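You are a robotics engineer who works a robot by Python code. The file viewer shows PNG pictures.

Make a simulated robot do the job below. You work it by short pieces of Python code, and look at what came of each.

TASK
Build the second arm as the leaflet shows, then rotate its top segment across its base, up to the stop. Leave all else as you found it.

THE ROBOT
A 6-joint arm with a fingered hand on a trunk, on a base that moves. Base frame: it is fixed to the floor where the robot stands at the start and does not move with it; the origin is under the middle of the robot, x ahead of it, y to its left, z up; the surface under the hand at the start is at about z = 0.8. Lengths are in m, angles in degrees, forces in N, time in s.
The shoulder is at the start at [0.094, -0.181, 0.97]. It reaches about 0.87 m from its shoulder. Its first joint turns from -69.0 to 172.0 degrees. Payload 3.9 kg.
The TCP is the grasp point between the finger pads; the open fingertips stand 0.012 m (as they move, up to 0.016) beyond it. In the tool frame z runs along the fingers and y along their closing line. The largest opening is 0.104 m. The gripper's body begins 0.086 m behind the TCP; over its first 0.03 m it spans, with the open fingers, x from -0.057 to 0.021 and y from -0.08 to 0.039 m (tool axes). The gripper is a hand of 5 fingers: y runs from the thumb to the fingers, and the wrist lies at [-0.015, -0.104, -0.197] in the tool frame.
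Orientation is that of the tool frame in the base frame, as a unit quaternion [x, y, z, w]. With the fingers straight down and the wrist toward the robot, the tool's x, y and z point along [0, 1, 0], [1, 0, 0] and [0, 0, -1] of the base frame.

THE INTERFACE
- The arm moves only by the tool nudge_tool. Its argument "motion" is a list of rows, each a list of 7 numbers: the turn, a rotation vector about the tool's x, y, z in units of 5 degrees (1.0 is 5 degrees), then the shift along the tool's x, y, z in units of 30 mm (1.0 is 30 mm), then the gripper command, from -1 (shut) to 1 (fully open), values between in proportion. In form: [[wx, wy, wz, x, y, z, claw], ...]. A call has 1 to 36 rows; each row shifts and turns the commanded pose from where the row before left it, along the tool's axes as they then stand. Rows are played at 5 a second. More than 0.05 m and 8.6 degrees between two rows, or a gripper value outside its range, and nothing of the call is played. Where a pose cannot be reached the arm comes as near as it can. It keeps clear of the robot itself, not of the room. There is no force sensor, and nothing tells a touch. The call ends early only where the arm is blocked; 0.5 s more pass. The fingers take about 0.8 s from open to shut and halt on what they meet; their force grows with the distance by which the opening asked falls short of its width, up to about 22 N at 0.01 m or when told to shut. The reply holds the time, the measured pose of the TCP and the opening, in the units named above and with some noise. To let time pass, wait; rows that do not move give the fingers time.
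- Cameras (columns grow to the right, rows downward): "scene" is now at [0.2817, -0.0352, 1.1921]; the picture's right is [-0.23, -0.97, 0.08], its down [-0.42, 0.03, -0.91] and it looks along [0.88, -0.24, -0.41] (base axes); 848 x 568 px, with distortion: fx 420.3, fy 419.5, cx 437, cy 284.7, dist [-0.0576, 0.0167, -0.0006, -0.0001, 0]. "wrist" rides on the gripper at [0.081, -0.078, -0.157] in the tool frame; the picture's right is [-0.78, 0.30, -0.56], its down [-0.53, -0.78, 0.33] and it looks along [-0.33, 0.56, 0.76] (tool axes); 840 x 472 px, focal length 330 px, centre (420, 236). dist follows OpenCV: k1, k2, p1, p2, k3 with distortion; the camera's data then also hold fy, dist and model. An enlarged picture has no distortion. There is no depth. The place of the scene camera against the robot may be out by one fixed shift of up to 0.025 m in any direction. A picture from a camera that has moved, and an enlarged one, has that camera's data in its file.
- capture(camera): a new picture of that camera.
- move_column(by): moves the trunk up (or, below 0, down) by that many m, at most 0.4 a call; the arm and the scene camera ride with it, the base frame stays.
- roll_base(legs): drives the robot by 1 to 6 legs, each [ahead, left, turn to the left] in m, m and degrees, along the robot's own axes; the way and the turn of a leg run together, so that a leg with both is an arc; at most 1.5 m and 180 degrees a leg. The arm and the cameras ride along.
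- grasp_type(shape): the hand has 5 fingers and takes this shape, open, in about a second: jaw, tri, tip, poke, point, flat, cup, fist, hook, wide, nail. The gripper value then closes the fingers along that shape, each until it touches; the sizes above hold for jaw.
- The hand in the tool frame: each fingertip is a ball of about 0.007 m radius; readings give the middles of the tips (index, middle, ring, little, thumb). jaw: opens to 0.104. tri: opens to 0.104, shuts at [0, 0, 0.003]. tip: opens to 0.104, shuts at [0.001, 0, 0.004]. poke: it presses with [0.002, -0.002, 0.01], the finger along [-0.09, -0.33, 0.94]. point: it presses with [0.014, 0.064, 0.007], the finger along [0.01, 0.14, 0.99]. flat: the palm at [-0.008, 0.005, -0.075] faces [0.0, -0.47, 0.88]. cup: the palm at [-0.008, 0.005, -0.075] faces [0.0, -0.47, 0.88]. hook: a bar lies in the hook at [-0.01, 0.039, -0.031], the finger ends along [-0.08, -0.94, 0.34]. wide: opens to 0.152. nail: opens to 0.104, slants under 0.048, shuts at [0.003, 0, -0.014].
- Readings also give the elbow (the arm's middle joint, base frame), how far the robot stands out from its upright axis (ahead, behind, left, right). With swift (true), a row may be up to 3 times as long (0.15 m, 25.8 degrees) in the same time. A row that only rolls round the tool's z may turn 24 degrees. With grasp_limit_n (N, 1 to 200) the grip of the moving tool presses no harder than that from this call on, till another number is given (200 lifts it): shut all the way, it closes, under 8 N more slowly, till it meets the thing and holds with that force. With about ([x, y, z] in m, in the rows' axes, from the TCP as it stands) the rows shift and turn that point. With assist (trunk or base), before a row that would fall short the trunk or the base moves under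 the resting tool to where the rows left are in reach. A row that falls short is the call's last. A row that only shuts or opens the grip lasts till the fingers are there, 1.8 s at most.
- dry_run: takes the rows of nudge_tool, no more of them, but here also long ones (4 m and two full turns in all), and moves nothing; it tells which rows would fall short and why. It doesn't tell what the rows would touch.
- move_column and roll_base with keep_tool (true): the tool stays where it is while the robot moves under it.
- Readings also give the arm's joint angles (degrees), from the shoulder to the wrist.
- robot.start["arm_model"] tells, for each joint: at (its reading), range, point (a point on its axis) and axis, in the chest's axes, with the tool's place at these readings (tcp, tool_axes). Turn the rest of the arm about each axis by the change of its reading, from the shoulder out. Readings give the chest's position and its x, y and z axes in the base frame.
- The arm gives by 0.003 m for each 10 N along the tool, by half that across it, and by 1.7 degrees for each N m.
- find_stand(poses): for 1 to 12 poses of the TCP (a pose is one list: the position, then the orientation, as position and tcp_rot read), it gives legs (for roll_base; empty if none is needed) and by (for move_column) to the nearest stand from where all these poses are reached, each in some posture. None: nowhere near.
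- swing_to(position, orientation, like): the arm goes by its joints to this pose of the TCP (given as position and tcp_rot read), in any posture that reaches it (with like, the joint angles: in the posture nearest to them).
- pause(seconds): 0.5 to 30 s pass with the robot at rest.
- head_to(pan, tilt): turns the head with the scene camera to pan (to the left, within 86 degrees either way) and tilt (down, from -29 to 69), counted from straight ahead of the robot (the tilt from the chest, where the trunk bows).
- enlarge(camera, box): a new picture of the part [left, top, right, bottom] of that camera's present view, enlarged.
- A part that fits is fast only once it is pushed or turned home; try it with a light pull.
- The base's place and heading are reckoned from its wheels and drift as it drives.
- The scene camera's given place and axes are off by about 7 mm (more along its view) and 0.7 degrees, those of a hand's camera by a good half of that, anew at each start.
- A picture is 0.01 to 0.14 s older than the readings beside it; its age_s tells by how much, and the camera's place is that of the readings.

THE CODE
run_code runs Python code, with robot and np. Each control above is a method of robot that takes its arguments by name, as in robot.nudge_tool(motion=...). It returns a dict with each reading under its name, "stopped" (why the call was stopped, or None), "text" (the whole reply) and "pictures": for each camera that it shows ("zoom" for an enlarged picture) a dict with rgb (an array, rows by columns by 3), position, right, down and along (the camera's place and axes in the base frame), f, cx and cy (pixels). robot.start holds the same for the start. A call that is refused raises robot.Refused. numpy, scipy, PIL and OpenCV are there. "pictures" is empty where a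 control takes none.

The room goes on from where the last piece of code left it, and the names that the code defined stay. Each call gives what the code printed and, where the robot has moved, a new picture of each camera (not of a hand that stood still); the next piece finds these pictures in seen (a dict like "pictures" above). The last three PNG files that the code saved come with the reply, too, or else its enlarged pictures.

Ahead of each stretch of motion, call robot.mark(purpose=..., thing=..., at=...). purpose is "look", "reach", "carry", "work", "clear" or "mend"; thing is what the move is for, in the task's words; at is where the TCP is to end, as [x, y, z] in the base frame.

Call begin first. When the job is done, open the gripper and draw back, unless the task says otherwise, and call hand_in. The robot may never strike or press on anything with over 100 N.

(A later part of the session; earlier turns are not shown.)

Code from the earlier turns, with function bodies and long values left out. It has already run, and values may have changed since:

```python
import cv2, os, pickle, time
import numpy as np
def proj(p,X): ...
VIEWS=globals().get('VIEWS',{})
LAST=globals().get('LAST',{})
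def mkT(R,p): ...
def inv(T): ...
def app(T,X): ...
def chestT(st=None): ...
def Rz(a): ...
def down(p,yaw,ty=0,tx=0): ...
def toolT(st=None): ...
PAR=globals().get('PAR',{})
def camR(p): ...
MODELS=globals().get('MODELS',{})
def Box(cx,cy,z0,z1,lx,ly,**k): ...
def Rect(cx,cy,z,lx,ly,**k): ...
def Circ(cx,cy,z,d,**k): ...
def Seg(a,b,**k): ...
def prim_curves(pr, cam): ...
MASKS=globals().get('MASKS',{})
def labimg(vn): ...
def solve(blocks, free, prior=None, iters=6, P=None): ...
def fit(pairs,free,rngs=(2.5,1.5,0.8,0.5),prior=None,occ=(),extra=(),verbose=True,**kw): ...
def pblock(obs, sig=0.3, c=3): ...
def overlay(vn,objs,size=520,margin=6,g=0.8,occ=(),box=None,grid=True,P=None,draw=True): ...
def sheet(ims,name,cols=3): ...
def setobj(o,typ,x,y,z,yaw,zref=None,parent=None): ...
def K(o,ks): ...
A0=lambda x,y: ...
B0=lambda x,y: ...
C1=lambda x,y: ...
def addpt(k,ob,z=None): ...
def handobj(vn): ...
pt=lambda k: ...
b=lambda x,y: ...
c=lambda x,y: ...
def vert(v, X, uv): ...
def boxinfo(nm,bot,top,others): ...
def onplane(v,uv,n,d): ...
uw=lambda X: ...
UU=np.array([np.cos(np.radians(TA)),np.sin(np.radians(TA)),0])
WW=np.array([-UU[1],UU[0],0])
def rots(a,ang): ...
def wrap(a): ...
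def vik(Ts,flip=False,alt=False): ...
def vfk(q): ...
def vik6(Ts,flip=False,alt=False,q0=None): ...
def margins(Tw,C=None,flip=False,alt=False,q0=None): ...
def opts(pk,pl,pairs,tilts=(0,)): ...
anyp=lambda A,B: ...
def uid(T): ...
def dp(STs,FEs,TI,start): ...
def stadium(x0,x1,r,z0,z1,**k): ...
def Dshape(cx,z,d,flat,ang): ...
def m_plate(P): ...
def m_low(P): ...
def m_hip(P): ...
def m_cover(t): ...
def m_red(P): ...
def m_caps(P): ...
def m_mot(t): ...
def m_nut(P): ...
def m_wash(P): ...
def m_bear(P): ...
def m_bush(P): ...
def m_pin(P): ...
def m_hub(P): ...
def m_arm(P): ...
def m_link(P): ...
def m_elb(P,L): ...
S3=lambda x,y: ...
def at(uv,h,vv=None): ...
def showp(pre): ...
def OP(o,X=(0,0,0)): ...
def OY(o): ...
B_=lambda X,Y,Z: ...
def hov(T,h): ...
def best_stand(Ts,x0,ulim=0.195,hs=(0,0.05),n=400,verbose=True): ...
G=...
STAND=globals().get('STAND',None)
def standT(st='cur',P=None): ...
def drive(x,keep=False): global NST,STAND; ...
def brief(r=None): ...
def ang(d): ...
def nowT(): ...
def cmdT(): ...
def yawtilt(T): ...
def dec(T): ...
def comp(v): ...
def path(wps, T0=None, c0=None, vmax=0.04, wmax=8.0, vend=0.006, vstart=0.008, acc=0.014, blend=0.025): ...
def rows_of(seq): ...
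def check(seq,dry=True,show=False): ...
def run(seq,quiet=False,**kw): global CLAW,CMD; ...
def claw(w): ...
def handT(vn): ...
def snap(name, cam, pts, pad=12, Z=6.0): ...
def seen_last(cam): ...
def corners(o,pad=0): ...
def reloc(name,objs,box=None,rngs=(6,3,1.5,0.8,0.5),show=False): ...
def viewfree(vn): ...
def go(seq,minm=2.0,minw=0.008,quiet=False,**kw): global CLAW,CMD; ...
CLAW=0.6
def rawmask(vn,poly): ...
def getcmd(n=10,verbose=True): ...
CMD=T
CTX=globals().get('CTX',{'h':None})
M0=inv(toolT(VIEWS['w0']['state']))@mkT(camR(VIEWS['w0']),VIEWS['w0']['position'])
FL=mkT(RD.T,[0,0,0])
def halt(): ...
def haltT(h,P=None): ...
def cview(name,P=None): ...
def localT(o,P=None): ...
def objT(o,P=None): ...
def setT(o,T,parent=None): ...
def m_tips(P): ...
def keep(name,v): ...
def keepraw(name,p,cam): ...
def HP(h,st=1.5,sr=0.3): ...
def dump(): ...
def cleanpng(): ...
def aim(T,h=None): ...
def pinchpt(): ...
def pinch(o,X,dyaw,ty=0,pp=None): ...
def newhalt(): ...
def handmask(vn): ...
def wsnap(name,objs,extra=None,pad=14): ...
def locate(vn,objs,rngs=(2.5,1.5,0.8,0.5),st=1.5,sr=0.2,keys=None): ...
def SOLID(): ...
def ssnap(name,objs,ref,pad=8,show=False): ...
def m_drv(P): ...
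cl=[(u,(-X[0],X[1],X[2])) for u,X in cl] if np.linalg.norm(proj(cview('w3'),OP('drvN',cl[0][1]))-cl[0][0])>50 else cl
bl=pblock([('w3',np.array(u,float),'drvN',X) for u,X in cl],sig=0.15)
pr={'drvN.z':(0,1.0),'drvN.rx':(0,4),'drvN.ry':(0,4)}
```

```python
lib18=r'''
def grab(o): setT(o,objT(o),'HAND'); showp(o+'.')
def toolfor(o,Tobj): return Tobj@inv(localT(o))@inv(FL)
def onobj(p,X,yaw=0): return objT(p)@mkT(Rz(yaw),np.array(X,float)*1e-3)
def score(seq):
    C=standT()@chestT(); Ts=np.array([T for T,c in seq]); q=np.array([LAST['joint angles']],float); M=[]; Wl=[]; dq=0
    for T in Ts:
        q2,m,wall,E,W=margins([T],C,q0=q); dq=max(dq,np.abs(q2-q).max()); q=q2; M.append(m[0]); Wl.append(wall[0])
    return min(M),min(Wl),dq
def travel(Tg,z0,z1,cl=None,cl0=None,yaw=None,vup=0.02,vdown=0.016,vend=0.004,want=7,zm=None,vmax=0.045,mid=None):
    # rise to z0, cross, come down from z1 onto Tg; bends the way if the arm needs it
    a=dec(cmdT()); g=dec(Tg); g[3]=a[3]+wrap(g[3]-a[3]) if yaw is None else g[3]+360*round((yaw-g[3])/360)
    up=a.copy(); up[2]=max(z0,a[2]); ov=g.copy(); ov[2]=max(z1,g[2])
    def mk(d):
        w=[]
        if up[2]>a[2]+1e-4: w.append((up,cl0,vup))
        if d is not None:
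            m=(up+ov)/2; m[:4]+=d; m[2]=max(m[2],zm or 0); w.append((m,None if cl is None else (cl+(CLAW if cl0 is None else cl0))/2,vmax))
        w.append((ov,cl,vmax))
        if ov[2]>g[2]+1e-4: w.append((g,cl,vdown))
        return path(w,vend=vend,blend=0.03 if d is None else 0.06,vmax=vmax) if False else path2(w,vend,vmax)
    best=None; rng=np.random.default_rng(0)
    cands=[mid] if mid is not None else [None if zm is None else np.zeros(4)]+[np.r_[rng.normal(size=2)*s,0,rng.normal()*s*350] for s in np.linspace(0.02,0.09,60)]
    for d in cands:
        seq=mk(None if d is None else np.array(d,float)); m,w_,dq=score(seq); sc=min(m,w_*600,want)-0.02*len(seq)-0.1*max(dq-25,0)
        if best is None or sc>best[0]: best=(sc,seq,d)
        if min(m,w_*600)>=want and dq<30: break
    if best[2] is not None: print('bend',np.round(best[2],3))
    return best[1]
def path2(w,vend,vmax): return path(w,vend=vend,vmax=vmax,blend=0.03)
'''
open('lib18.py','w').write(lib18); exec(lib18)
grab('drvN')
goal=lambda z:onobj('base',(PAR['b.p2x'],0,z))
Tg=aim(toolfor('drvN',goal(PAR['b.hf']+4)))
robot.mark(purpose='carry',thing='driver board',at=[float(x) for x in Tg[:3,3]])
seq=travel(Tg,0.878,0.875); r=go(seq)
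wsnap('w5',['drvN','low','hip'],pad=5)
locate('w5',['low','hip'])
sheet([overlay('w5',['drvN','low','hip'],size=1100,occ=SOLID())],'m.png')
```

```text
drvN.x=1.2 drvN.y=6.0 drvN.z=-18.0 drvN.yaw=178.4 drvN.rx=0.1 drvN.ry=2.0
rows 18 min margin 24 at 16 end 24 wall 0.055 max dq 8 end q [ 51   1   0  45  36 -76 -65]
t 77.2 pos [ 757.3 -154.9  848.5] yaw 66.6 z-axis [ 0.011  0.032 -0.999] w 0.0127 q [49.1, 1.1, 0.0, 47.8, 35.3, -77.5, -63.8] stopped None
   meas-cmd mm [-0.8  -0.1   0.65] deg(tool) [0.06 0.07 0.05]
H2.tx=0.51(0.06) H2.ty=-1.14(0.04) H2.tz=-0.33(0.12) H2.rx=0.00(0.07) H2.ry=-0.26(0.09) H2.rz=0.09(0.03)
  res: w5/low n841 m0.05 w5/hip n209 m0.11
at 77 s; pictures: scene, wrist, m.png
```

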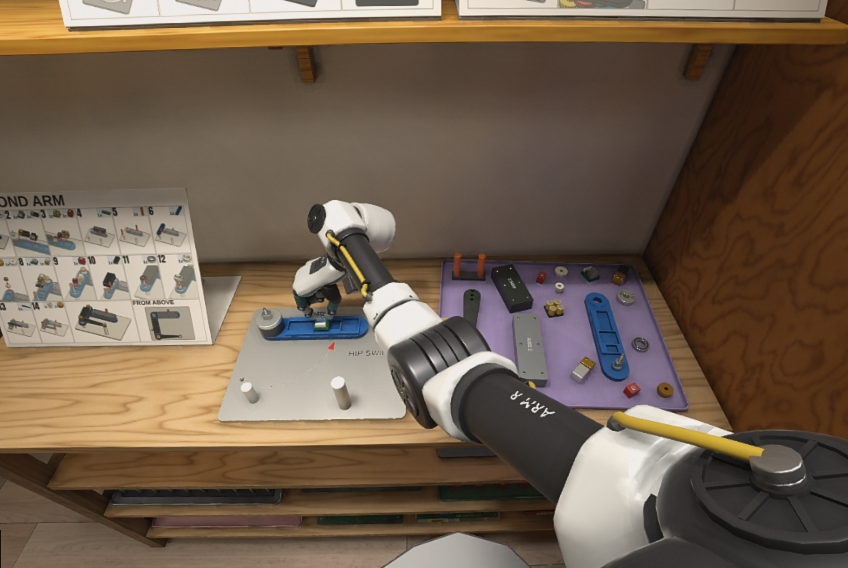

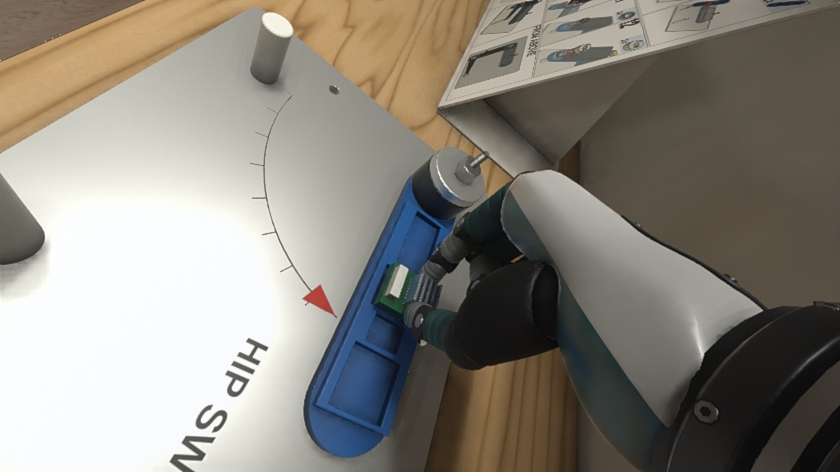

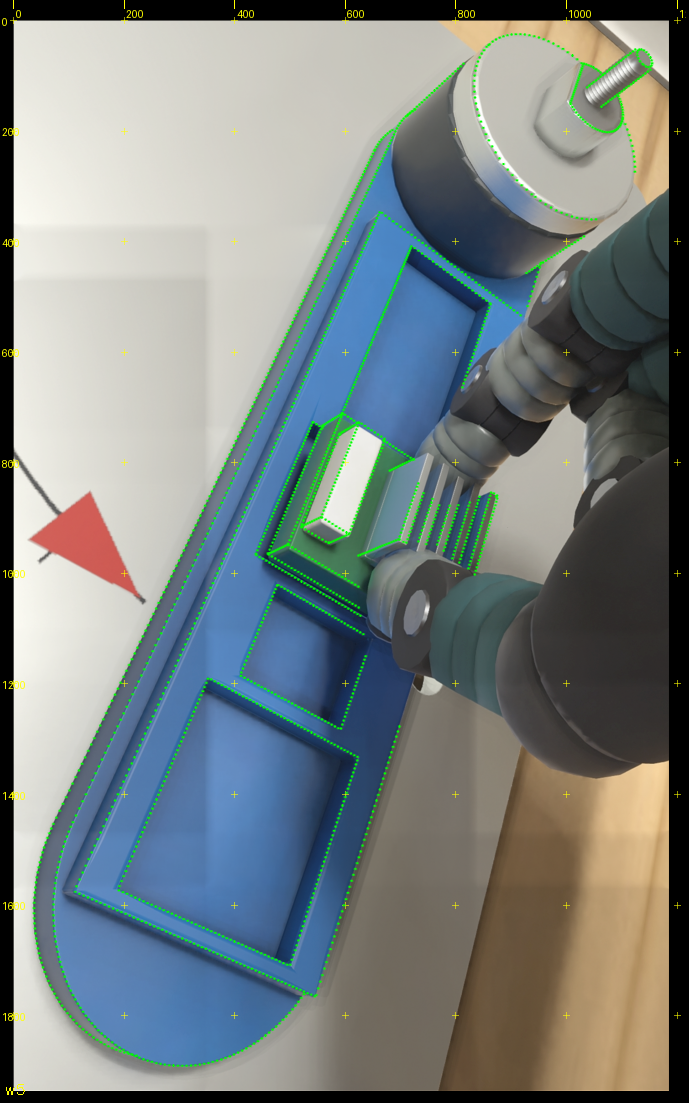

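```python
lib19=r'''
def rel(o,p):
    T=inv(objT(p))@objT(o); z=T[:3,2]
    print('%s in %s: xyz'%(o,p),(T[:3,3]*1e3).round(2),'yaw %.2f'%ang(T[:2,0]),'lean x %.2f y %.2f deg'%(np.degrees(z[0]),np.degrees(z[1]))); return T
def refit(o,views,st=0.6,sr=1.5,rngs=(1.0,0.6,0.35),keys='x y z yaw rx ry',**kw):
    pr={k:(PAR[k],st if k[-2:] in('.x','.y','.z') else sr) for k in K(o,keys)}
    return fit([(v,o) for v in views],list(pr),prior=pr,rngs=rngs,**kw)
def tipmask(vn,add=None):
    v=cview(vn); H=objT('TIPS'); t=np.array(v['state']['fingertips'])
    def disc(c,r):
        X=app(H,c); u=proj(v,X); rr=r*v['f']/((X-v['position'])@v['along'])*1.05
        return [u+rr*np.array([np.cos(a),np.sin(a)]) for a in np.linspace(0,6.28,24)]
    hull=lambda P:cv2.convexHull(np.float32(P)).reshape(-1,2).tolist()
    d=lambda c,r:disc(np.array(c),r)
    MASKS[vn]=[hull(d(t[0],0.007)+d(t[0]+[0.002,0.012,-0.012],0.009)+d(t[0]+[0.003,0.018,-0.035],0.010)),hull(d(t[4],0.0085)+d(t[4]+[0,-0.016,-0.013],0.0105)+d(t[4]+[0,-0.02,-0.04],0.012)),
      hull(d((0.005,0.035,-0.04),0.012)+d((-0.04,0.025,-0.035),0.016)+d((-0.01,0.015,-0.025),0.012)+d((0,-0.045,-0.06),0.018)+d((0.005,0.02,-0.09),0.02)+d((-0.04,0.0,-0.09),0.02)+d((-0.015,-0.104,-0.197),0.06))]+(add or [])
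'''
open('lib19.py','w').write(lib19); exec(lib19)
ssnap('s8',['drvN'],['low','hip','base'])
MASKS['s8']=[]
refit('drvN',['w5','s8']); rel('drvN','base'); print('goal',PAR['b.p2x'])
wsnap('w6',[],extra=[B_(-33,-110,0)],pad=12)
MODELS['hole']=lambda P:[Circ(0,0,0,P['hole.d'])]; PAR['hole.d']=9.0
setobj('hole2','hole',-33,-109,0,0,parent='base'); setobj('hole1','hole',108.8,32.6,0,0,parent='base')
MASKS['w6']=[]
fit([('w6','hole2'),('s3','hole2'),('s4','hole2')],K('hole2','x y')+['hole.d'],rngs=(2.5,1.5,0.8,0.5),occ=['base'])
sheet([overlay('s8',['drvN','low'],size=800,occ=SOLID(),box=[*(proj(cview('s8'),OP('drvN'))-[150,130]),*(proj(cview('s8'),OP('drvN'))+[150,90])]),overlay('w6',['hole2'],size=300),overlay('w5',['hole1'],size=300,margin=8)],'m.png')
```

```text
s8.tx=0.09(0.22) s8.ty=0.26(0.27) s8.tz=0.04(0.27) s8.rx=-0.01(0.02) s8.ry=0.00(0.02) s8.rz=-0.01(0.01)
  res: s8/low n978 m0.07 s8/hip n220 m0.10 s8/base n579 m0.10
drvN.x=0.85(0.09) drvN.y=5.73(0.10) drvN.z=-18.32(0.13) drvN.yaw=179.41(0.21) drvN.rx=-0.29(0.29) drvN.ry=2.72(0.31)
  res: w5/drvN n439 m0.06 s8/drvN n602 m0.09
drvN in base: xyz [100.22   0.17  19.38] yaw 0.90 lean x -0.59 y -0.44 deg
goal 98.51710210639608
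hole2.x=-33.16(0.10) hole2.y=-110.03(0.10) hole.d=8.80(0.14)
  res: w6/hole2 n28 m0.22 s3/hole2 n33 m0.09 s4/hole2 n34 m0.08
at 77 s; pictures: m.png
```

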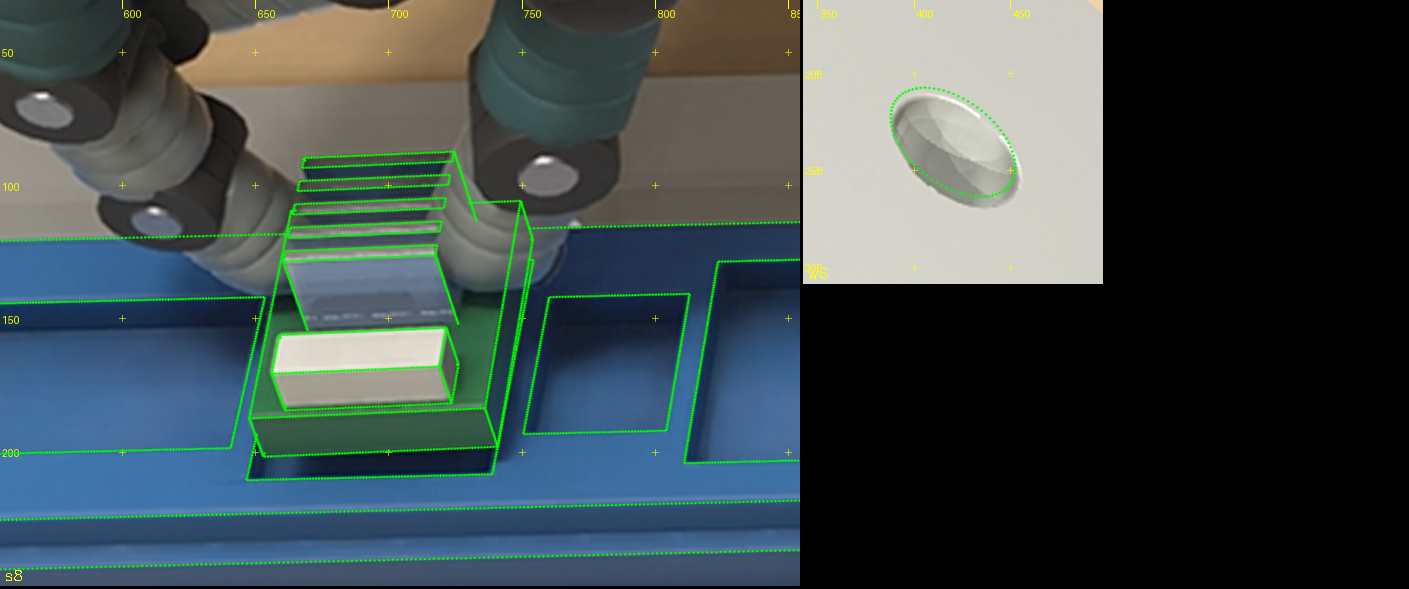

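```python
robot.mark(purpose='work',thing='driver board',at=[float(x) for x in aim(toolfor('drvN',goal(9.5)))[:3,3]])
TT=lambda z:aim(toolfor('drvN',goal(z)))
seq=[(TT(z),-1.0) for z in (18.3,17.3,15.5,13,10.5,8.5,6.5,6.5)]
r=go(seq); print(r['fingertips'])
wsnap('w7',['drvN','low'],pad=5); locate('w7',['low'],rngs=(4,2.5,1.5,0.8,0.5),st=3,sr=1)
ssnap('s9',['drvN'],['low'])
refit('drvN',['w7','s9'],st=1.5,rngs=(1.5,1,0.6,0.35),occ=['low']); rel('drvN','base')
sheet([overlay('w7',['drvN'],size=600,occ=['low']),overlay('s9',['drvN'],size=600,occ=['low'])],'m.png')
```

```text
rows 8 min margin 25 at 1 end 25 wall 0.138 max dq 2 end q [ 51   2   0  42  37 -74 -66]
t 78.9 pos [ 758.9 -152.6  838.7] yaw 65.6 z-axis [ 0.008  0.047 -0.999] w 0.0123 q [49.7, 1.2, 0.0, 44.7, 36.3, -74.9, -64.3] stopped None
   meas-cmd mm [0.25 0.88 3.79] deg(tool) [-0.06  0.16  0.08]
[[0.0011, 0.0141, 0.0039], [-0.008, -0.0026, -0.0588], [-0.0257, -0.0034, -0.0659], [-0.0375, -0.0056, -0.0701], [0.0, -0.012, 0.0032]]
H3.tx=0.73(0.07) H3.ty=-0.99(0.04) H3.tz=3.20(0.12) H3.rx=0.08(0.10) H3.ry=-0.51(0.18) H3.rz=-0.07(0.04)
  res: w7/low n818 m0.05
s9.tx=-0.06(0.35) s9.ty=0.07(0.41) s9.tz=0.03(0.37) s9.rx=-0.01(0.03) s9.ry=-0.01(0.03) s9.rz=-0.01(0.02)
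  res: s9/low n975 m0.07
drvN.x=0.61(0.11) drvN.y=5.84(0.13) drvN.z=-18.14(0.15) drvN.yaw=179.82(0.24) drvN.rx=-0.66(0.36) drvN.ry=2.81(0.35)
  res: w7/drvN n358 m0.07 s9/drvN n518 m0.09
drvN in base: xyz [98.47  0.1  10.19] yaw 0.25 lean x 0.08 y -0.57 deg
at 79 s; pictures: scene, wrist, m.png
```

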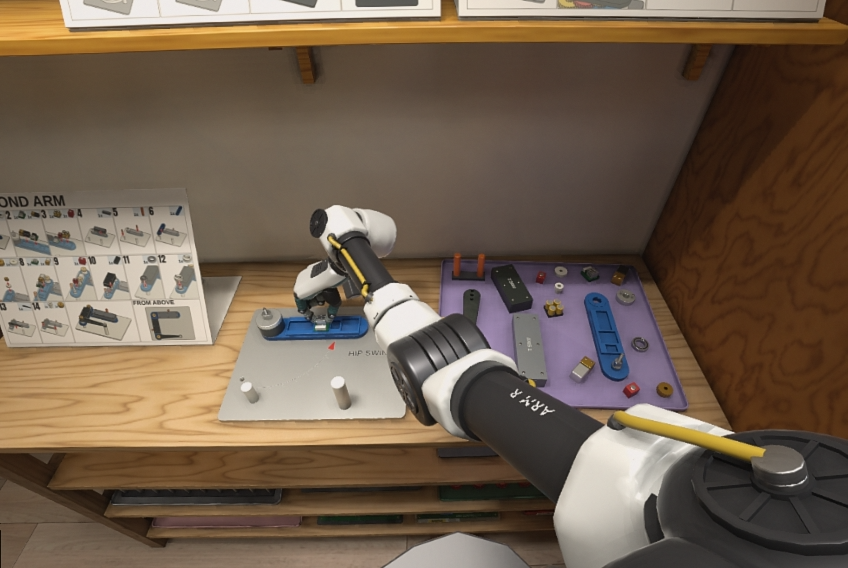

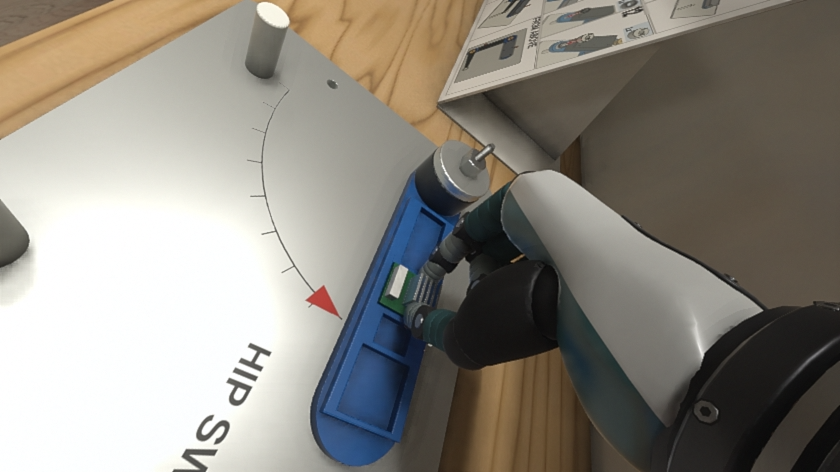

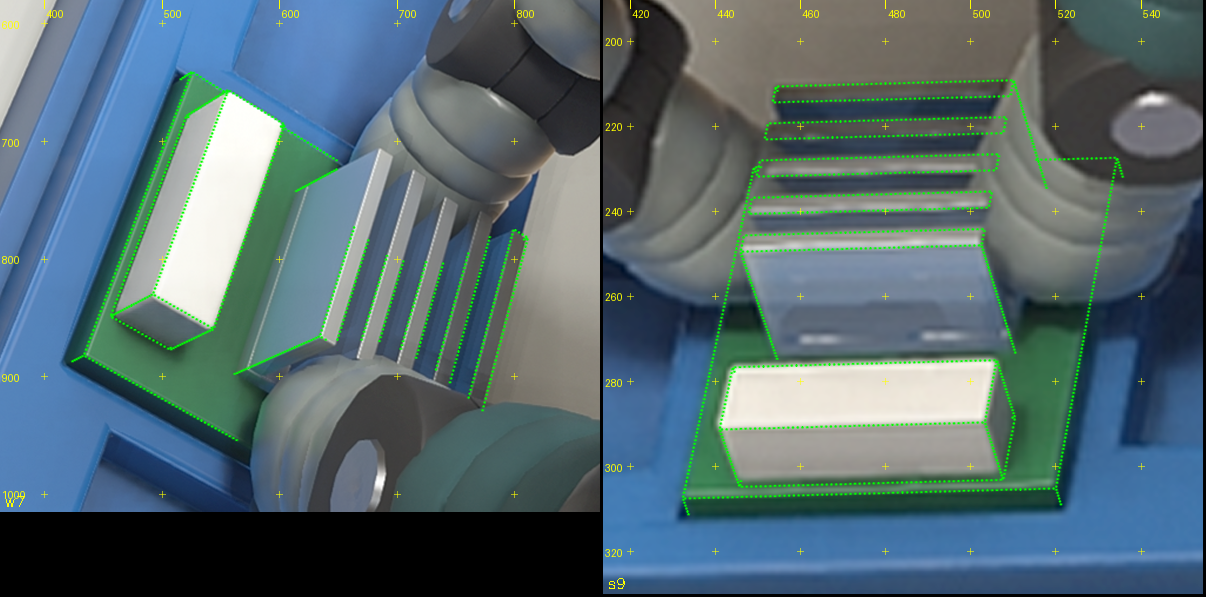

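```python
T0=cmdT()
seq=[(hov(T0,dz),-1.0) for dz in (0.003,0.0055,0.0055)]
r=go(seq)
wsnap('w8',['drvN','low'],pad=5); locate('w8',['low'],rngs=(4,2.5,1.5,0.8,0.5),st=4,sr=1)
ssnap('s10',['drvN'],['low'])
refit('drvN',['w8','s10'],st=1.5,rngs=(1.5,1,0.6,0.35),occ=['low']); rel('drvN','base')
MODELS['floor']=lambda P:[Seg((P['b.p%dx'%i]-P['b.p%dl'%i]/2+3,P['b.p%dw'%i]/2,P['b.fz']),(P['b.p%dx'%i]+P['b.p%dl'%i]/2-3,P['b.p%dw'%i]/2,P['b.fz'])) for i in (1,2,3,4)]
PAR['b.fz']=9.6; setobj('floor','floor',0,0,0,0,parent='base'); fit([(v_,'floor') for v_ in ('s0','s1','s3','s5')],['b.fz'],rngs=(1.5,1,0.6))
sheet([overlay('w8',['drvN'],size=500,occ=['low']),overlay('s10',['drvN'],size=500,occ=['low'])],'m.png')
```

```text
rows 3 min margin 25 at 0 end 25 wall 0.138 max dq 3 end q [ 51   2   0  42  37 -74 -65]
t 79.6 pos [ 758.7 -152.7  839. ] yaw 65.5 z-axis [ 0.008  0.047 -0.999] w 0.0123 q [49.1, 1.2, 0.0, 46.1, 36.1, -75.7, -63.9] stopped None
   meas-cmd mm [ 0.05  0.78 -1.41] deg(tool) [-0.06  0.16  0.19]
H4.tx=-0.00(0.08) H4.ty=-1.19(0.04) H4.tz=-0.99(0.16) H4.rx=0.93(0.14) H4.ry=-1.08(0.21) H4.rz=0.39(0.06)
  res: w8/low n768 m0.07
s10.tx=-0.02(0.35) s10.ty=0.09(0.41) s10.tz=-0.02(0.37) s10.rx=-0.01(0.03) s10.ry=-0.01(0.03) s10.rz=-0.01(0.02)
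  res: s10/low n983 m0.08
drvN.x=0.98(0.12) drvN.y=5.33(0.13) drvN.z=-19.27(0.15) drvN.yaw=179.84(0.25) drvN.rx=-0.70(0.37) drvN.ry=3.14(0.40)
  res: w8/drvN n359 m0.06 s10/drvN n519 m0.09
drvN in base: xyz [98.23  0.06 10.4 ] yaw 0.73 lean x 0.77 y -0.76 deg
b.fz=9.88(0.03)
  res: s0/floor n128 m0.03 s1/floor n128 m0.05 s3/floor n128 m0.04 s5/floor n128 m0.04
at 80 s; pictures: scene, wrist, m.png
```

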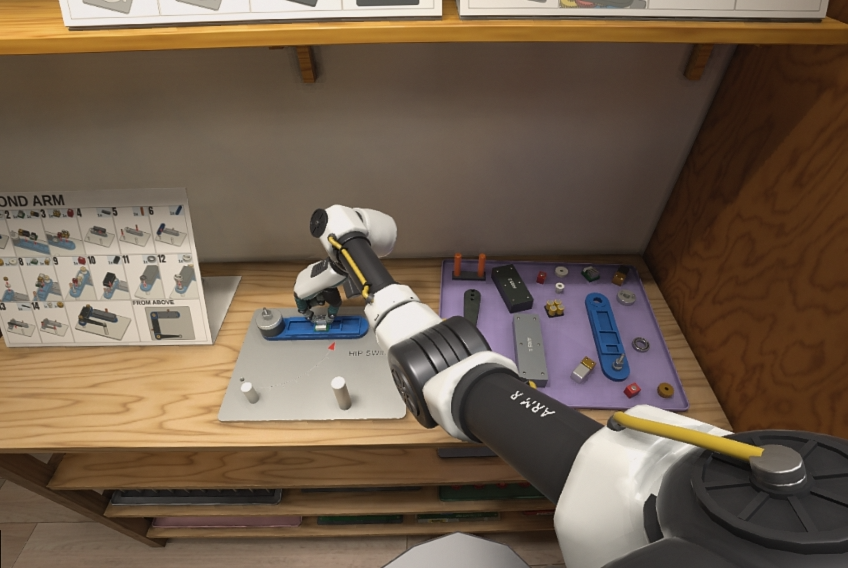

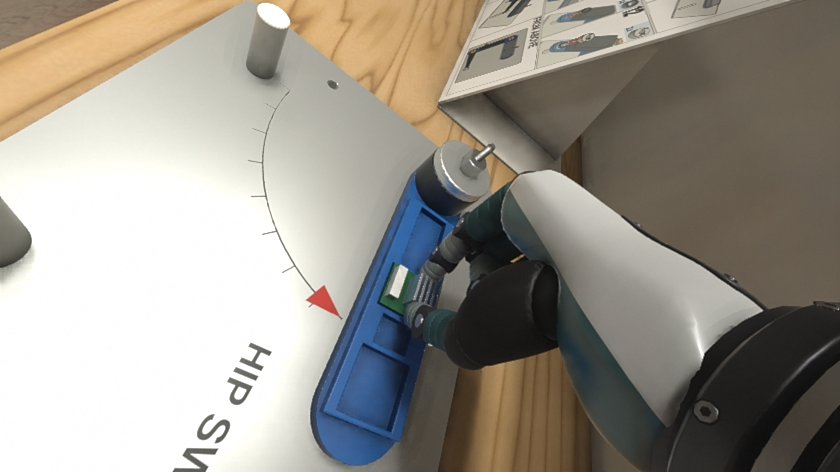

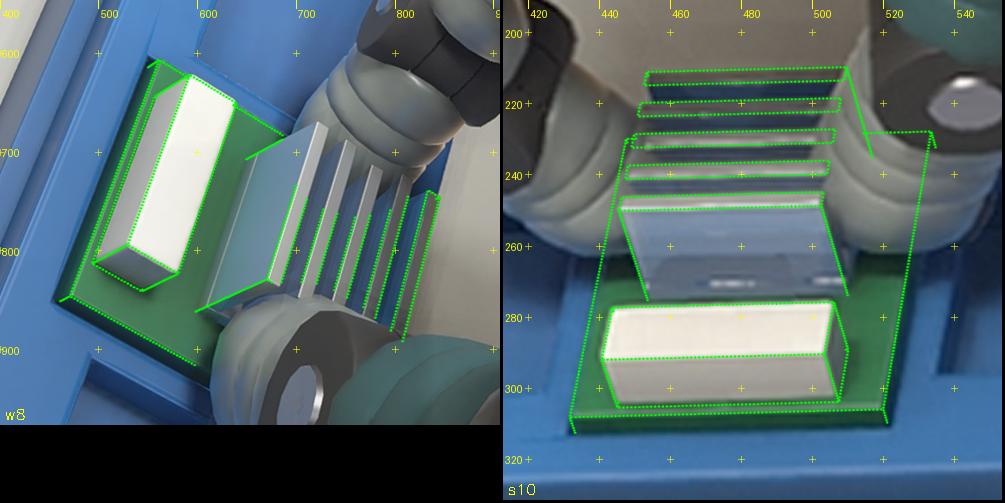

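```python
setobj('drvN','drv',PAR['b.p2x'],0,10.0,0,parent='base')
def m_mot(t):
    def f(P):
        L,w,h,bl=P[t+'.l'],P[t+'.w'],P[t+'.h'],P[t+'.bl']; c=P['m.c']; x0=-L/2+bl+P['m.g']; bw=P['m.bw']; bh=P['m.bh']
        o=[Box(-L/2+bl/2,0,0,h,bl,w),Box((x0+L/2)/2,0,0,bh-0.8,L/2-x0-1.6,bw-1.6,edges=False)]+[Circ(-L/2+P[t+'.sx'],j*P[t+'.sy'],h+0.5,P[t+'.sd']) for j in (-1,1)]
        return o+[dict(t='rbox',lo=np.array([x0+c,-bw/2+c,c]),hi=np.array([L/2-c,bw/2-c,bh-c]),r=c,solid=False)]
    return f
_pc0=prim_curves if '_pc0' not in globals() else _pc0
def prim_curves(pr,cam):
    if pr['t']!='rbox': return _pc0(pr,cam)
    lo,hi,r=pr['lo'],pr['hi'],pr['r']; out=[]
    for ax in range(3):
        i,j=[k for k in range(3) if k!=ax]
        for si in (-1,1):
            for sj in (-1,1):
                a=lo.copy(); a[i]=hi[i] if si>0 else lo[i]; a[j]=hi[j] if sj>0 else lo[j]; b_=a.copy(); b_[ax]=hi[ax]
                d=np.array([cam[i]-a[i],cam[j]-a[j]]); n=np.array([-d[1],d[0]])/np.linalg.norm(d)
                if n[0]*si+n[1]*sj<0: n=-n
                off=np.zeros(3); off[i],off[j]=n*r
                if n[0]*si>=0 and n[1]*sj>=0: out.append(('s',np.array([a+off,b_+off])))
                else: out.append(('s',np.array([[0,0,5.],[0.01,0,5.]])))
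    return out
PAR.update({'m.c':2.5,'m.g':0.0,'m.bw':21.3,'m.bh':21.0}); MODELS.update(mot1=m_mot('m2'),mot2=m_mot('m2'))
ssnap('s11',['mot1','drvF','hub','wash','bush','red1','caps','mot2'],['link','black'])
fit([('w2','mot2'),('w4','mot2'),('s11','mot2'),('s1','mot2'),('w0','mot2'),('s11','mot1'),('w1','mot1')],K('mot2','x y yaw')+K('mot1','x y yaw')+K('m2','l w h bl sx sy sd')+['m.c','m.bw','m.bh'],rngs=(1.5,1,0.6,0.4),prior={'m.c':(2.5,0.5)})
sheet([overlay('s11',['mot1'],size=380),overlay('w1',['mot1'],size=380),overlay('w4',['mot2'],size=380),overlay('s1',['mot2'],size=380)],'m.png',cols=4)
```

```text
s11.tx=-0.12(0.30) s11.ty=0.09(0.28) s11.tz=-0.06(0.29) s11.rx=0.00(0.02) s11.ry=-0.01(0.02) s11.rz=-0.00(0.01)
  res: s11/link n1307 m0.04 s11/black n524 m0.05
mot2.x=451.31(0.03) mot2.y=-541.91(0.07) mot2.yaw=108.56(0.09) mot1.x=606.99(0.06) mot1.y=-779.49(0.10) mot1.yaw=-61.81(0.12) m2.l=47.36(0.14) m2.w=21.37(0.05) m2.h=21.09(0.06) m2.bl=17.24(0.06) m2.sx=4.81(0.09) m2.sy=5.98(0.07) m2.sd=3.83(0.11) m.c=3.18(0.30) m.bw=21.78(0.10) m.bh=22.19(0.18)
  res: w2/mot2 n346 m0.09 w4/mot2 n345 m0.06 s11/mot2 n326 m0.09 s1/mot2 n316 m0.10 w0/mot2 n225 m0.07 s11/mot1 n336 m0.17 w1/mot1 n327 m0.08
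at 80 s; pictures: m.png
```

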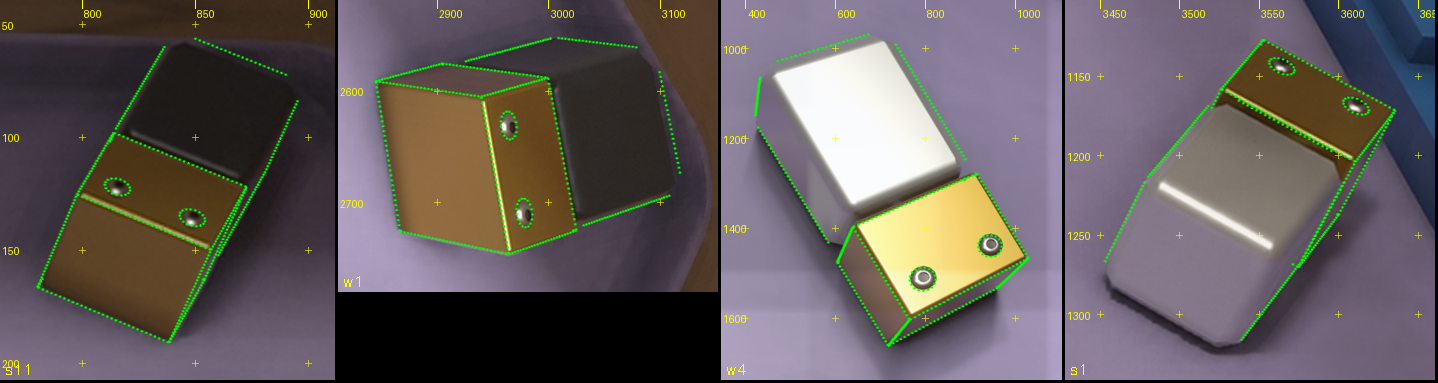

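```python
PP=(0,0.001,0.004)
C=standT()@chestT()
for ty in (-25,-30,-35,-40,-45):
    T=pinch('mot1',(0,0,15.3),90,ty=ty,pp=PP)
    q,m,wall,E,W=margins([T,hov(T,0.03),hov(T,0.06)],C)
    cam=app(T,[0.081,-0.078,-0.157])
    print(ty,m.round(),wall.round(3),q[0].round(),'elbow',uw(E[0]).round(3),'wrist',uw(W[0]).round(3),'cam',cam.round(3))
```

```text
-25 [-39. -24.   5.] [ 0.019  0.    -0.008] [ 27.  53.   0.  36.  83. -50. -90.] elbow [ 0.477 -0.338  1.113] wrist [ 0.746 -0.464  1.004] cam [ 0.471 -0.692  0.931]
-30 [-20.  10.  20.] [0.009 0.002 0.002] [  40.   52.    0.   18.   82.  -46. -106.] elbow [ 0.506 -0.316  1.138] wrist [ 0.743 -0.474  1.   ] cam [ 0.466 -0.684  0.918]
-35 [ 8. 21. 25.] [0.011 0.011 0.011] [ 24.  54.   0.  37.  84. -37. -96.] elbow [ 0.468 -0.345  1.108] wrist [ 0.734 -0.472  0.993] cam [ 0.462 -0.677  0.905]
-40 [15. 20. 21.] [0.02 0.02 0.02] [ 15.  54.   0.  46.  84. -29. -91.] elbow [ 0.445 -0.361  1.097] wrist [ 0.722 -0.463  0.983] cam [ 0.459 -0.671  0.891]
-45 [13. 15. 15.] [0.028 0.028 0.028] [  9.  54.   0.  51.  81. -22. -89.] elbow [ 0.43  -0.369  1.089] wrist [ 0.711 -0.455  0.972] cam [ 0.457 -0.666  0.876]
at 80 s; pictures: none, as the robot has not moved
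```

```python
for k in ('tx','ty','tz','rx','ry','rz'): PAR[CTX['h']+'.'+k]=PAR['H1.'+k]
PP=(0,0.001,0.004)
Tg=aim(pinch('mot1',(2,0,15.3),90,ty=-40,pp=PP))
robot.mark(purpose='clear',thing='driver board',at=[float(x) for x in hov(cmdT(),0.04)[:3,3]])
T0=hov(cmdT(),-0.0015)
r=go([(T0,claw(0.027)),(T0,claw(0.027))],quiet=True)
robot.mark(purpose='reach',thing='black motor',at=[float(x) for x in Tg[:3,3]])
seq=travel(hov(Tg,0.024),0.885,0.872,cl=claw(0.035),want=8); r=go(seq); print(r['fingertips'])
wsnap('w9',['mot1','hub','drvF'],pad=10); locate('w9',['mot1','hub','drvF'],rngs=(3,2,1,0.5))
sheet([overlay('w9',['mot1','hub','drvF','TIPS'],size=1000,occ=SOLID())],'m.png')
```

```text
rows 2 min margin 25 at 1 end 25 wall 0.138 max dq 2 end q [ 50   2   0  44  37 -75 -65]
rows 21 min margin 20 at 20 end 20 wall 0.019 max dq 7 end q [  9  58   0  54  79 -29 -80]
t 85.9 pos [ 605.3 -781.7  846.6] yaw 28.1 z-axis [ 0.297 -0.566 -0.769] w 0.0349 q [7.1, 58.3, 0.0, 56.3, 77.5, -28.0, -76.8] stopped None
   meas-cmd mm [ 0.61 -2.17 -0.34] deg(tool) [ 0.07  0.17 -0.21]
[[0.0, 0.0249, 0.0043], [-0.0087, -0.0046, -0.0466], [-0.0254, -0.007, -0.0555], [-0.0362, -0.008, -0.0614], [-0.0006, -0.0262, 0.0033]]
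H5.tx=1.04(0.13) H5.ty=-1.72(0.09) H5.tz=-1.17(0.11) H5.rx=0.09(0.09) H5.ry=-0.10(0.07) H5.rz=0.01(0.06)
  res: w9/mot1 n306 m0.08 w9/hub n265 m0.08 w9/drvF n538 m0.03
at 86 s; pictures: scene, wrist, m.png
```

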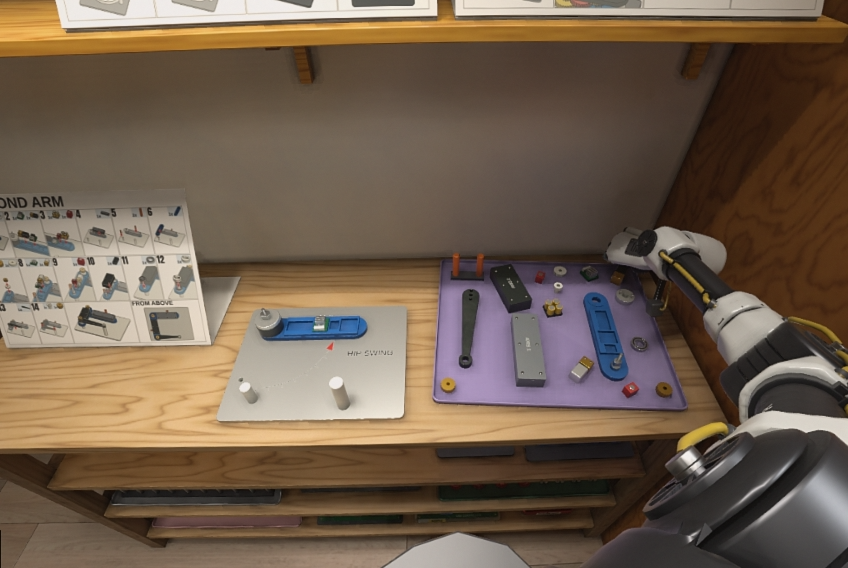

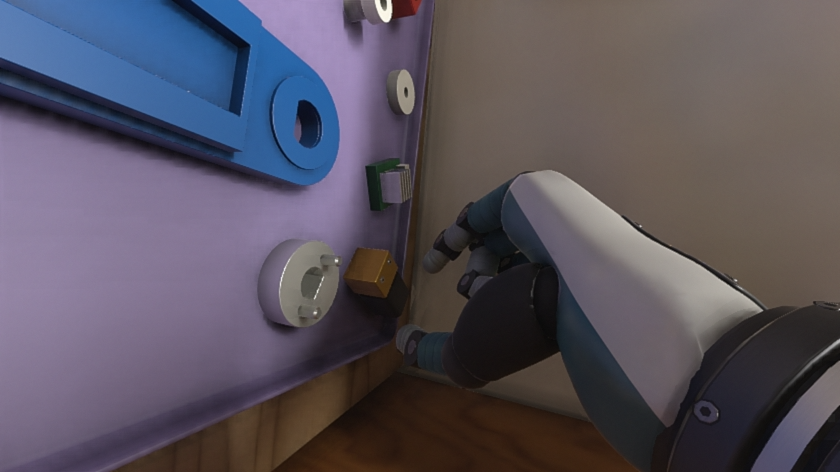

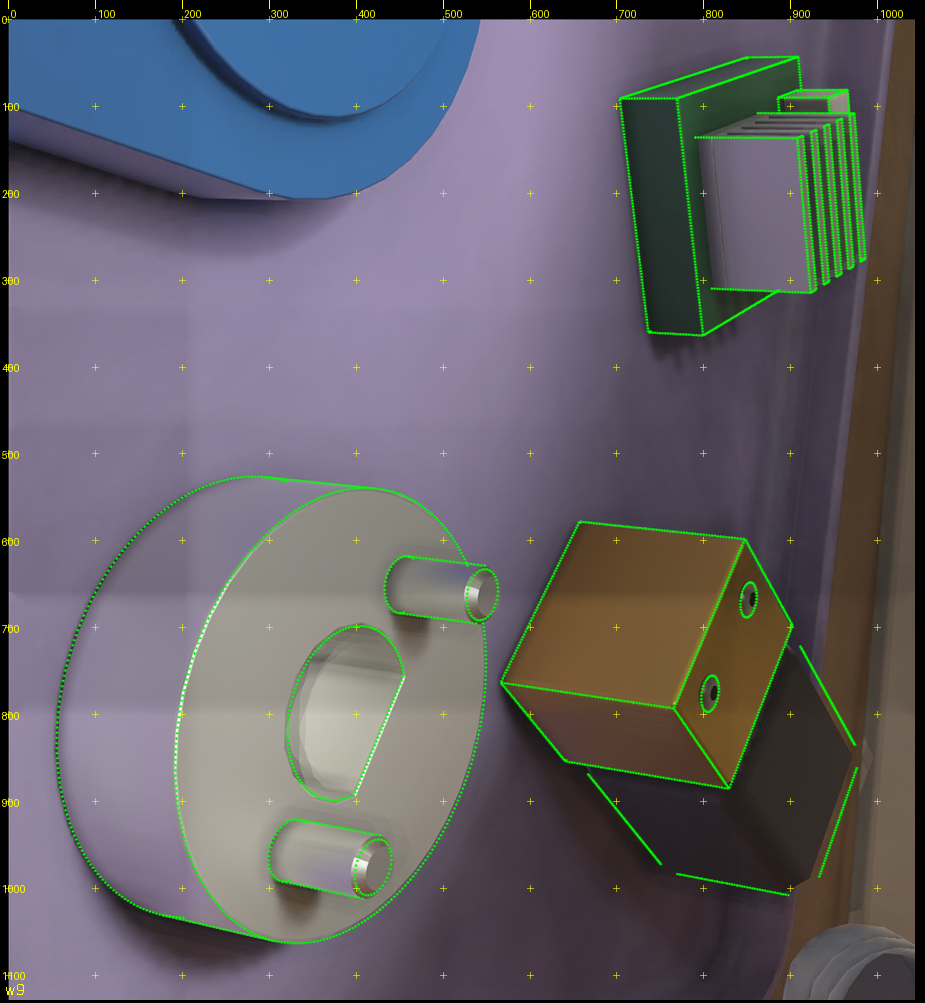

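```python
PP=(0.0003,0.0018,0.004)
Tg=aim(pinch('mot1',(2,0,15.3),90,ty=-40,pp=PP))
seq=path([(hov(Tg,0.012),None),(Tg,None)],vmax=0.012,vend=0.003); seq+=[(Tg,-1.0)]
r=go(seq); print(r['fingertips'])
wsnap('w10',['mot1','hub','drvF','wash'],pad=10,extra=[OP('link',(-25,0,0)),OP('link',(30,24,0)),OP('link',(30,-24,10))]); locate('w10',['hub','drvF','link','wash'],rngs=(3,2,1,0.5))
refit('mot1',['w10'],st=2,rngs=(3,2,1,0.5),keys='x y yaw')
PAR['mot1.z']=0; pr={'mot1.z':(0,0.4),'mot1.rx':(0,3),'mot1.ry':(0,3)}
fit([('w10','mot1')],K('mot1','x y z yaw rx ry'),prior=pr,rngs=(1,0.6,0.4))
sheet([overlay('w10',['mot1'],size=600,margin=10)],'m.png')
```

```text
rows 4 min margin 17 at 3 end 17 wall 0.019 max dq 5 end q [ 13  55   0  49  81 -29 -87]
t 88.4 pos [ 605.  -779.8  823.6] yaw 27.9 z-axis [ 0.304 -0.569 -0.764] w 0.0138 q [10.7, 55.5, 0.0, 50.9, 80.6, -27.7, -84.9] stopped None
   meas-cmd mm [ 0.76 -1.49 -0.13] deg(tool) [-0.07 -0.13  0.37]
[[0.0, 0.0131, 0.0043], [-0.0079, -0.0043, -0.0535], [-0.0257, -0.0073, -0.0613], [-0.036, -0.0066, -0.0664], [0.0, -0.017, 0.0035]]
H6.tx=1.01(0.11) H6.ty=-1.56(0.04) H6.tz=-0.42(0.08) H6.rx=-0.05(0.05) H6.ry=-0.33(0.03) H6.rz=-0.06(0.03)
  res: w10/hub n262 m0.09 w10/drvF n538 m0.04 w10/link n326 m0.05 w10/wash n136 m0.07
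mot1.x=604.41(0.13) mot1.y=-781.13(0.14) mot1.yaw=-61.80(0.33)
  res: w10/mot1 n186 m0.08
mot1.x=603.98(0.44) mot1.y=-780.66(0.39) mot1.z=-0.14(0.24) mot1.yaw=-61.07(0.38) mot1.rx=0.40(0.41) mot1.ry=1.70(0.47)
  res: w10/mot1 n194 m0.07
at 88 s; pictures: scene, wrist, m.png
```

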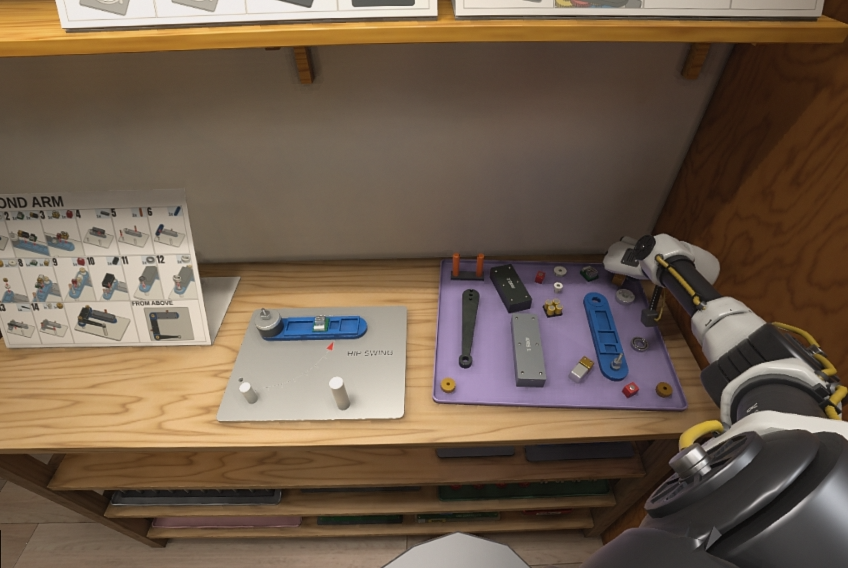

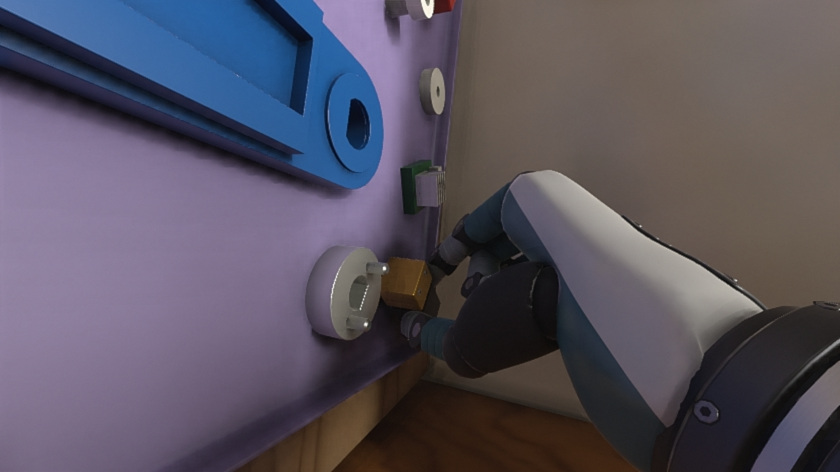

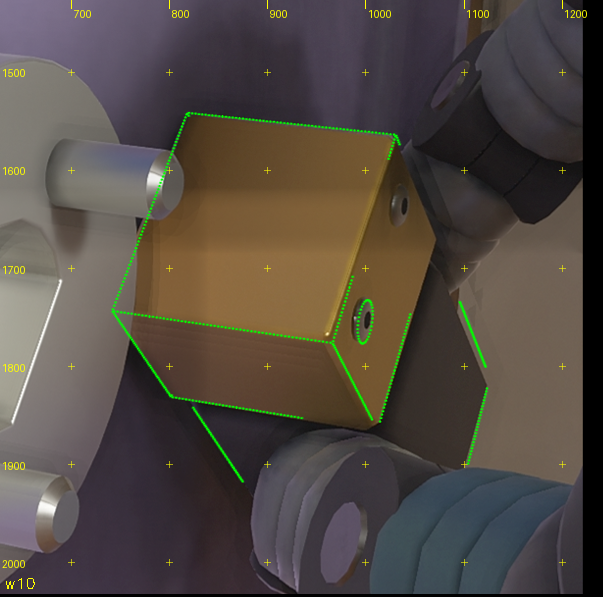

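```python
def heldmask(vn):
    v=cview(vn); handmask(vn); MASKS[vn]=[MASKS[vn][0],MASKS[vn][2]]
heldmask('w10')
fit([('w10','mot1')],K('mot1','x y z yaw rx ry'),prior=pr,rngs=(1,0.6,0.4),occ=['hub'])
grab('mot1')
goal=lambda z:onobj('base',(PAR['b.p1x'],0,z))
G.update(Pmot1=toolfor('mot1',goal(10)),Ppin2=down(B_(-33,-110,45),50),pin2=down(OP('pin2',(0,0,45)),-25))
for ks in ('Pmot1 caps Pcaps red1 Pred1 grey Pgrey pin1 Ppin1 pin2 Ppin2','Pmot1 caps Pcaps red1 Pred1 grey Pgrey pin1 Ppin1 pin2 Ppin2 link Plink','link Plink'):
    print(ks); best_stand([G[k] for k in ks.split()],(0.12,0.1,8))
for ty in (0,10,15):
    best_stand([down(OP('link',(85,0,10)),-119,ty=ty),down(B_(0,-85,52),-115,ty=ty)],(0.12,0.1,8))
cleanpng()
```

```text
mot1.x=604.03(0.41) mot1.y=-780.78(0.36) mot1.z=-0.15(0.22) mot1.yaw=-61.14(0.39) mot1.rx=0.12(0.34) mot1.ry=1.77(0.43)
  res: w10/mot1 n254 m0.08
mot1.x=-1.5 mot1.y=12.4 mot1.z=-15.0 mot1.yaw=-88.7 mot1.rx=41.2 mot1.ry=1.8
Pmot1 caps Pcaps red1 Pred1 grey Pgrey pin1 Ppin1 pin2 Ppin2
[0.121 0.103 7.12 ] [ 9. 12. 27. 10. 23. 14. 20. 51. 24. 47. 13.]
Pmot1 caps Pcaps red1 Pred1 grey Pgrey pin1 Ppin1 pin2 Ppin2 link Plink
[0.125 0.105 6.33 ] [ 8. 15. 26. 13. 22. 15. 19. 50. 23. 48. 12. 23.  0.]
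link Plink
[0.101 0.145 3.054] [12.  2.]
[0.1   0.145 3.536] [12.  2.]
[0.057 0.138 8.276] [14.  8.]
[ 0.038  0.132 11.068] [17. 11.]
at 88 s; pictures: none, as the robot has not moved
```

```python
lib20=r'''
def robT():
    x,y,h=LAST['robot x, y, heading']; return standT()@mkT(Rz(h),[x,y,0])
def standpose(x): return mkT(Rz(x[2]),x[0]*UU+x[1]*WW)
def before(T,x): return robT()@inv(standpose(x))@T
def roll(x):
    global CMD
    r=drive(x); CMD=toolT(); CMD=getcmd(12); brief(); return r
def reloc(name,objs,rngs=(8,4,2,1,0.5),show=False,pad=10):
    newhalt(); snap(name,'scene',np.vstack([corners(o) for o in objs]),pad=pad)
    fit([(name,o) for o in objs],K(STAND,'tx ty rz'),rngs=rngs,occ=SOLID())
    if show: sheet([overlay(name,objs,size=1200,occ=SOLID())],'reloc.png')
'''
open('lib20.py','w').write(lib20); exec(lib20)
SB=(0.123,0.104,6.7)
Tg=toolfor('mot1',goal(PAR['b.hf']+4))
robot.mark(purpose='carry',thing='black motor',at=[float(x) for x in Tg[:3,3]])
Tp=before(hov(Tg,0.055),SB); print(dec(Tp))
seq=travel(Tp,0.885,0.0,vend=0.01); r=go(seq)
r=roll(SB)
reloc('s12',['base','low','grey','arm','nutL','mot2','red2'],show=True)
```

```text
[  0.7284  -0.2422   0.9038 -26.3844  -1.6379 -41.1762]
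rows 18 min margin 8 at 17 end 8 wall 0.019 max dq 21 end q [ 46 -15   0  38 -65 -82  37]
t 93.1 pos [ 727.4 -242.2  902.3] yaw -26.3 z-axis [-0.273 -0.593 -0.758] w 0.0137 q [44.5, -15.0, 0.0, 41.0, -65.1, -82.2, 35.8] stopped None
   meas-cmd mm [-0.99  0.02 -1.49] deg(tool) [ 0.18  0.44 -0.22]
leg [0.055 0.115 0.882] asked [0.154 0.043] 6.7 got [0.154, 0.0392, 6.8] None
getcmd n 60 rms 0.41 vs tracked mm [ 0.    0.67 -0.2 ] deg [-0.04  0.08 -0.1 ] reading-cmd [-0.   -0.67  0.2 ]
t 95.0 pos [ 770.7 -117.3  903.6] yaw -25.6 z-axis [-0.262 -0.604 -0.753] w 0.0136 q [44.3, -15.0, 0.0, 41.0, -65.5, -82.0, 36.1] stopped None
S3.tx=1.74(0.02) S3.ty=1.21(0.02) S3.rz=0.01(0.00)
  res: s12/base n362 m0.13 s12/low n1028 m0.09 s12/grey n515 m0.05 s12/arm n475 m0.09 s12/nutL n143 m0.09 s12/mot2 n345 m0.16 s12/red2 n231 m0.06
at 95 s; pictures: scene, wrist, reloc.png
```

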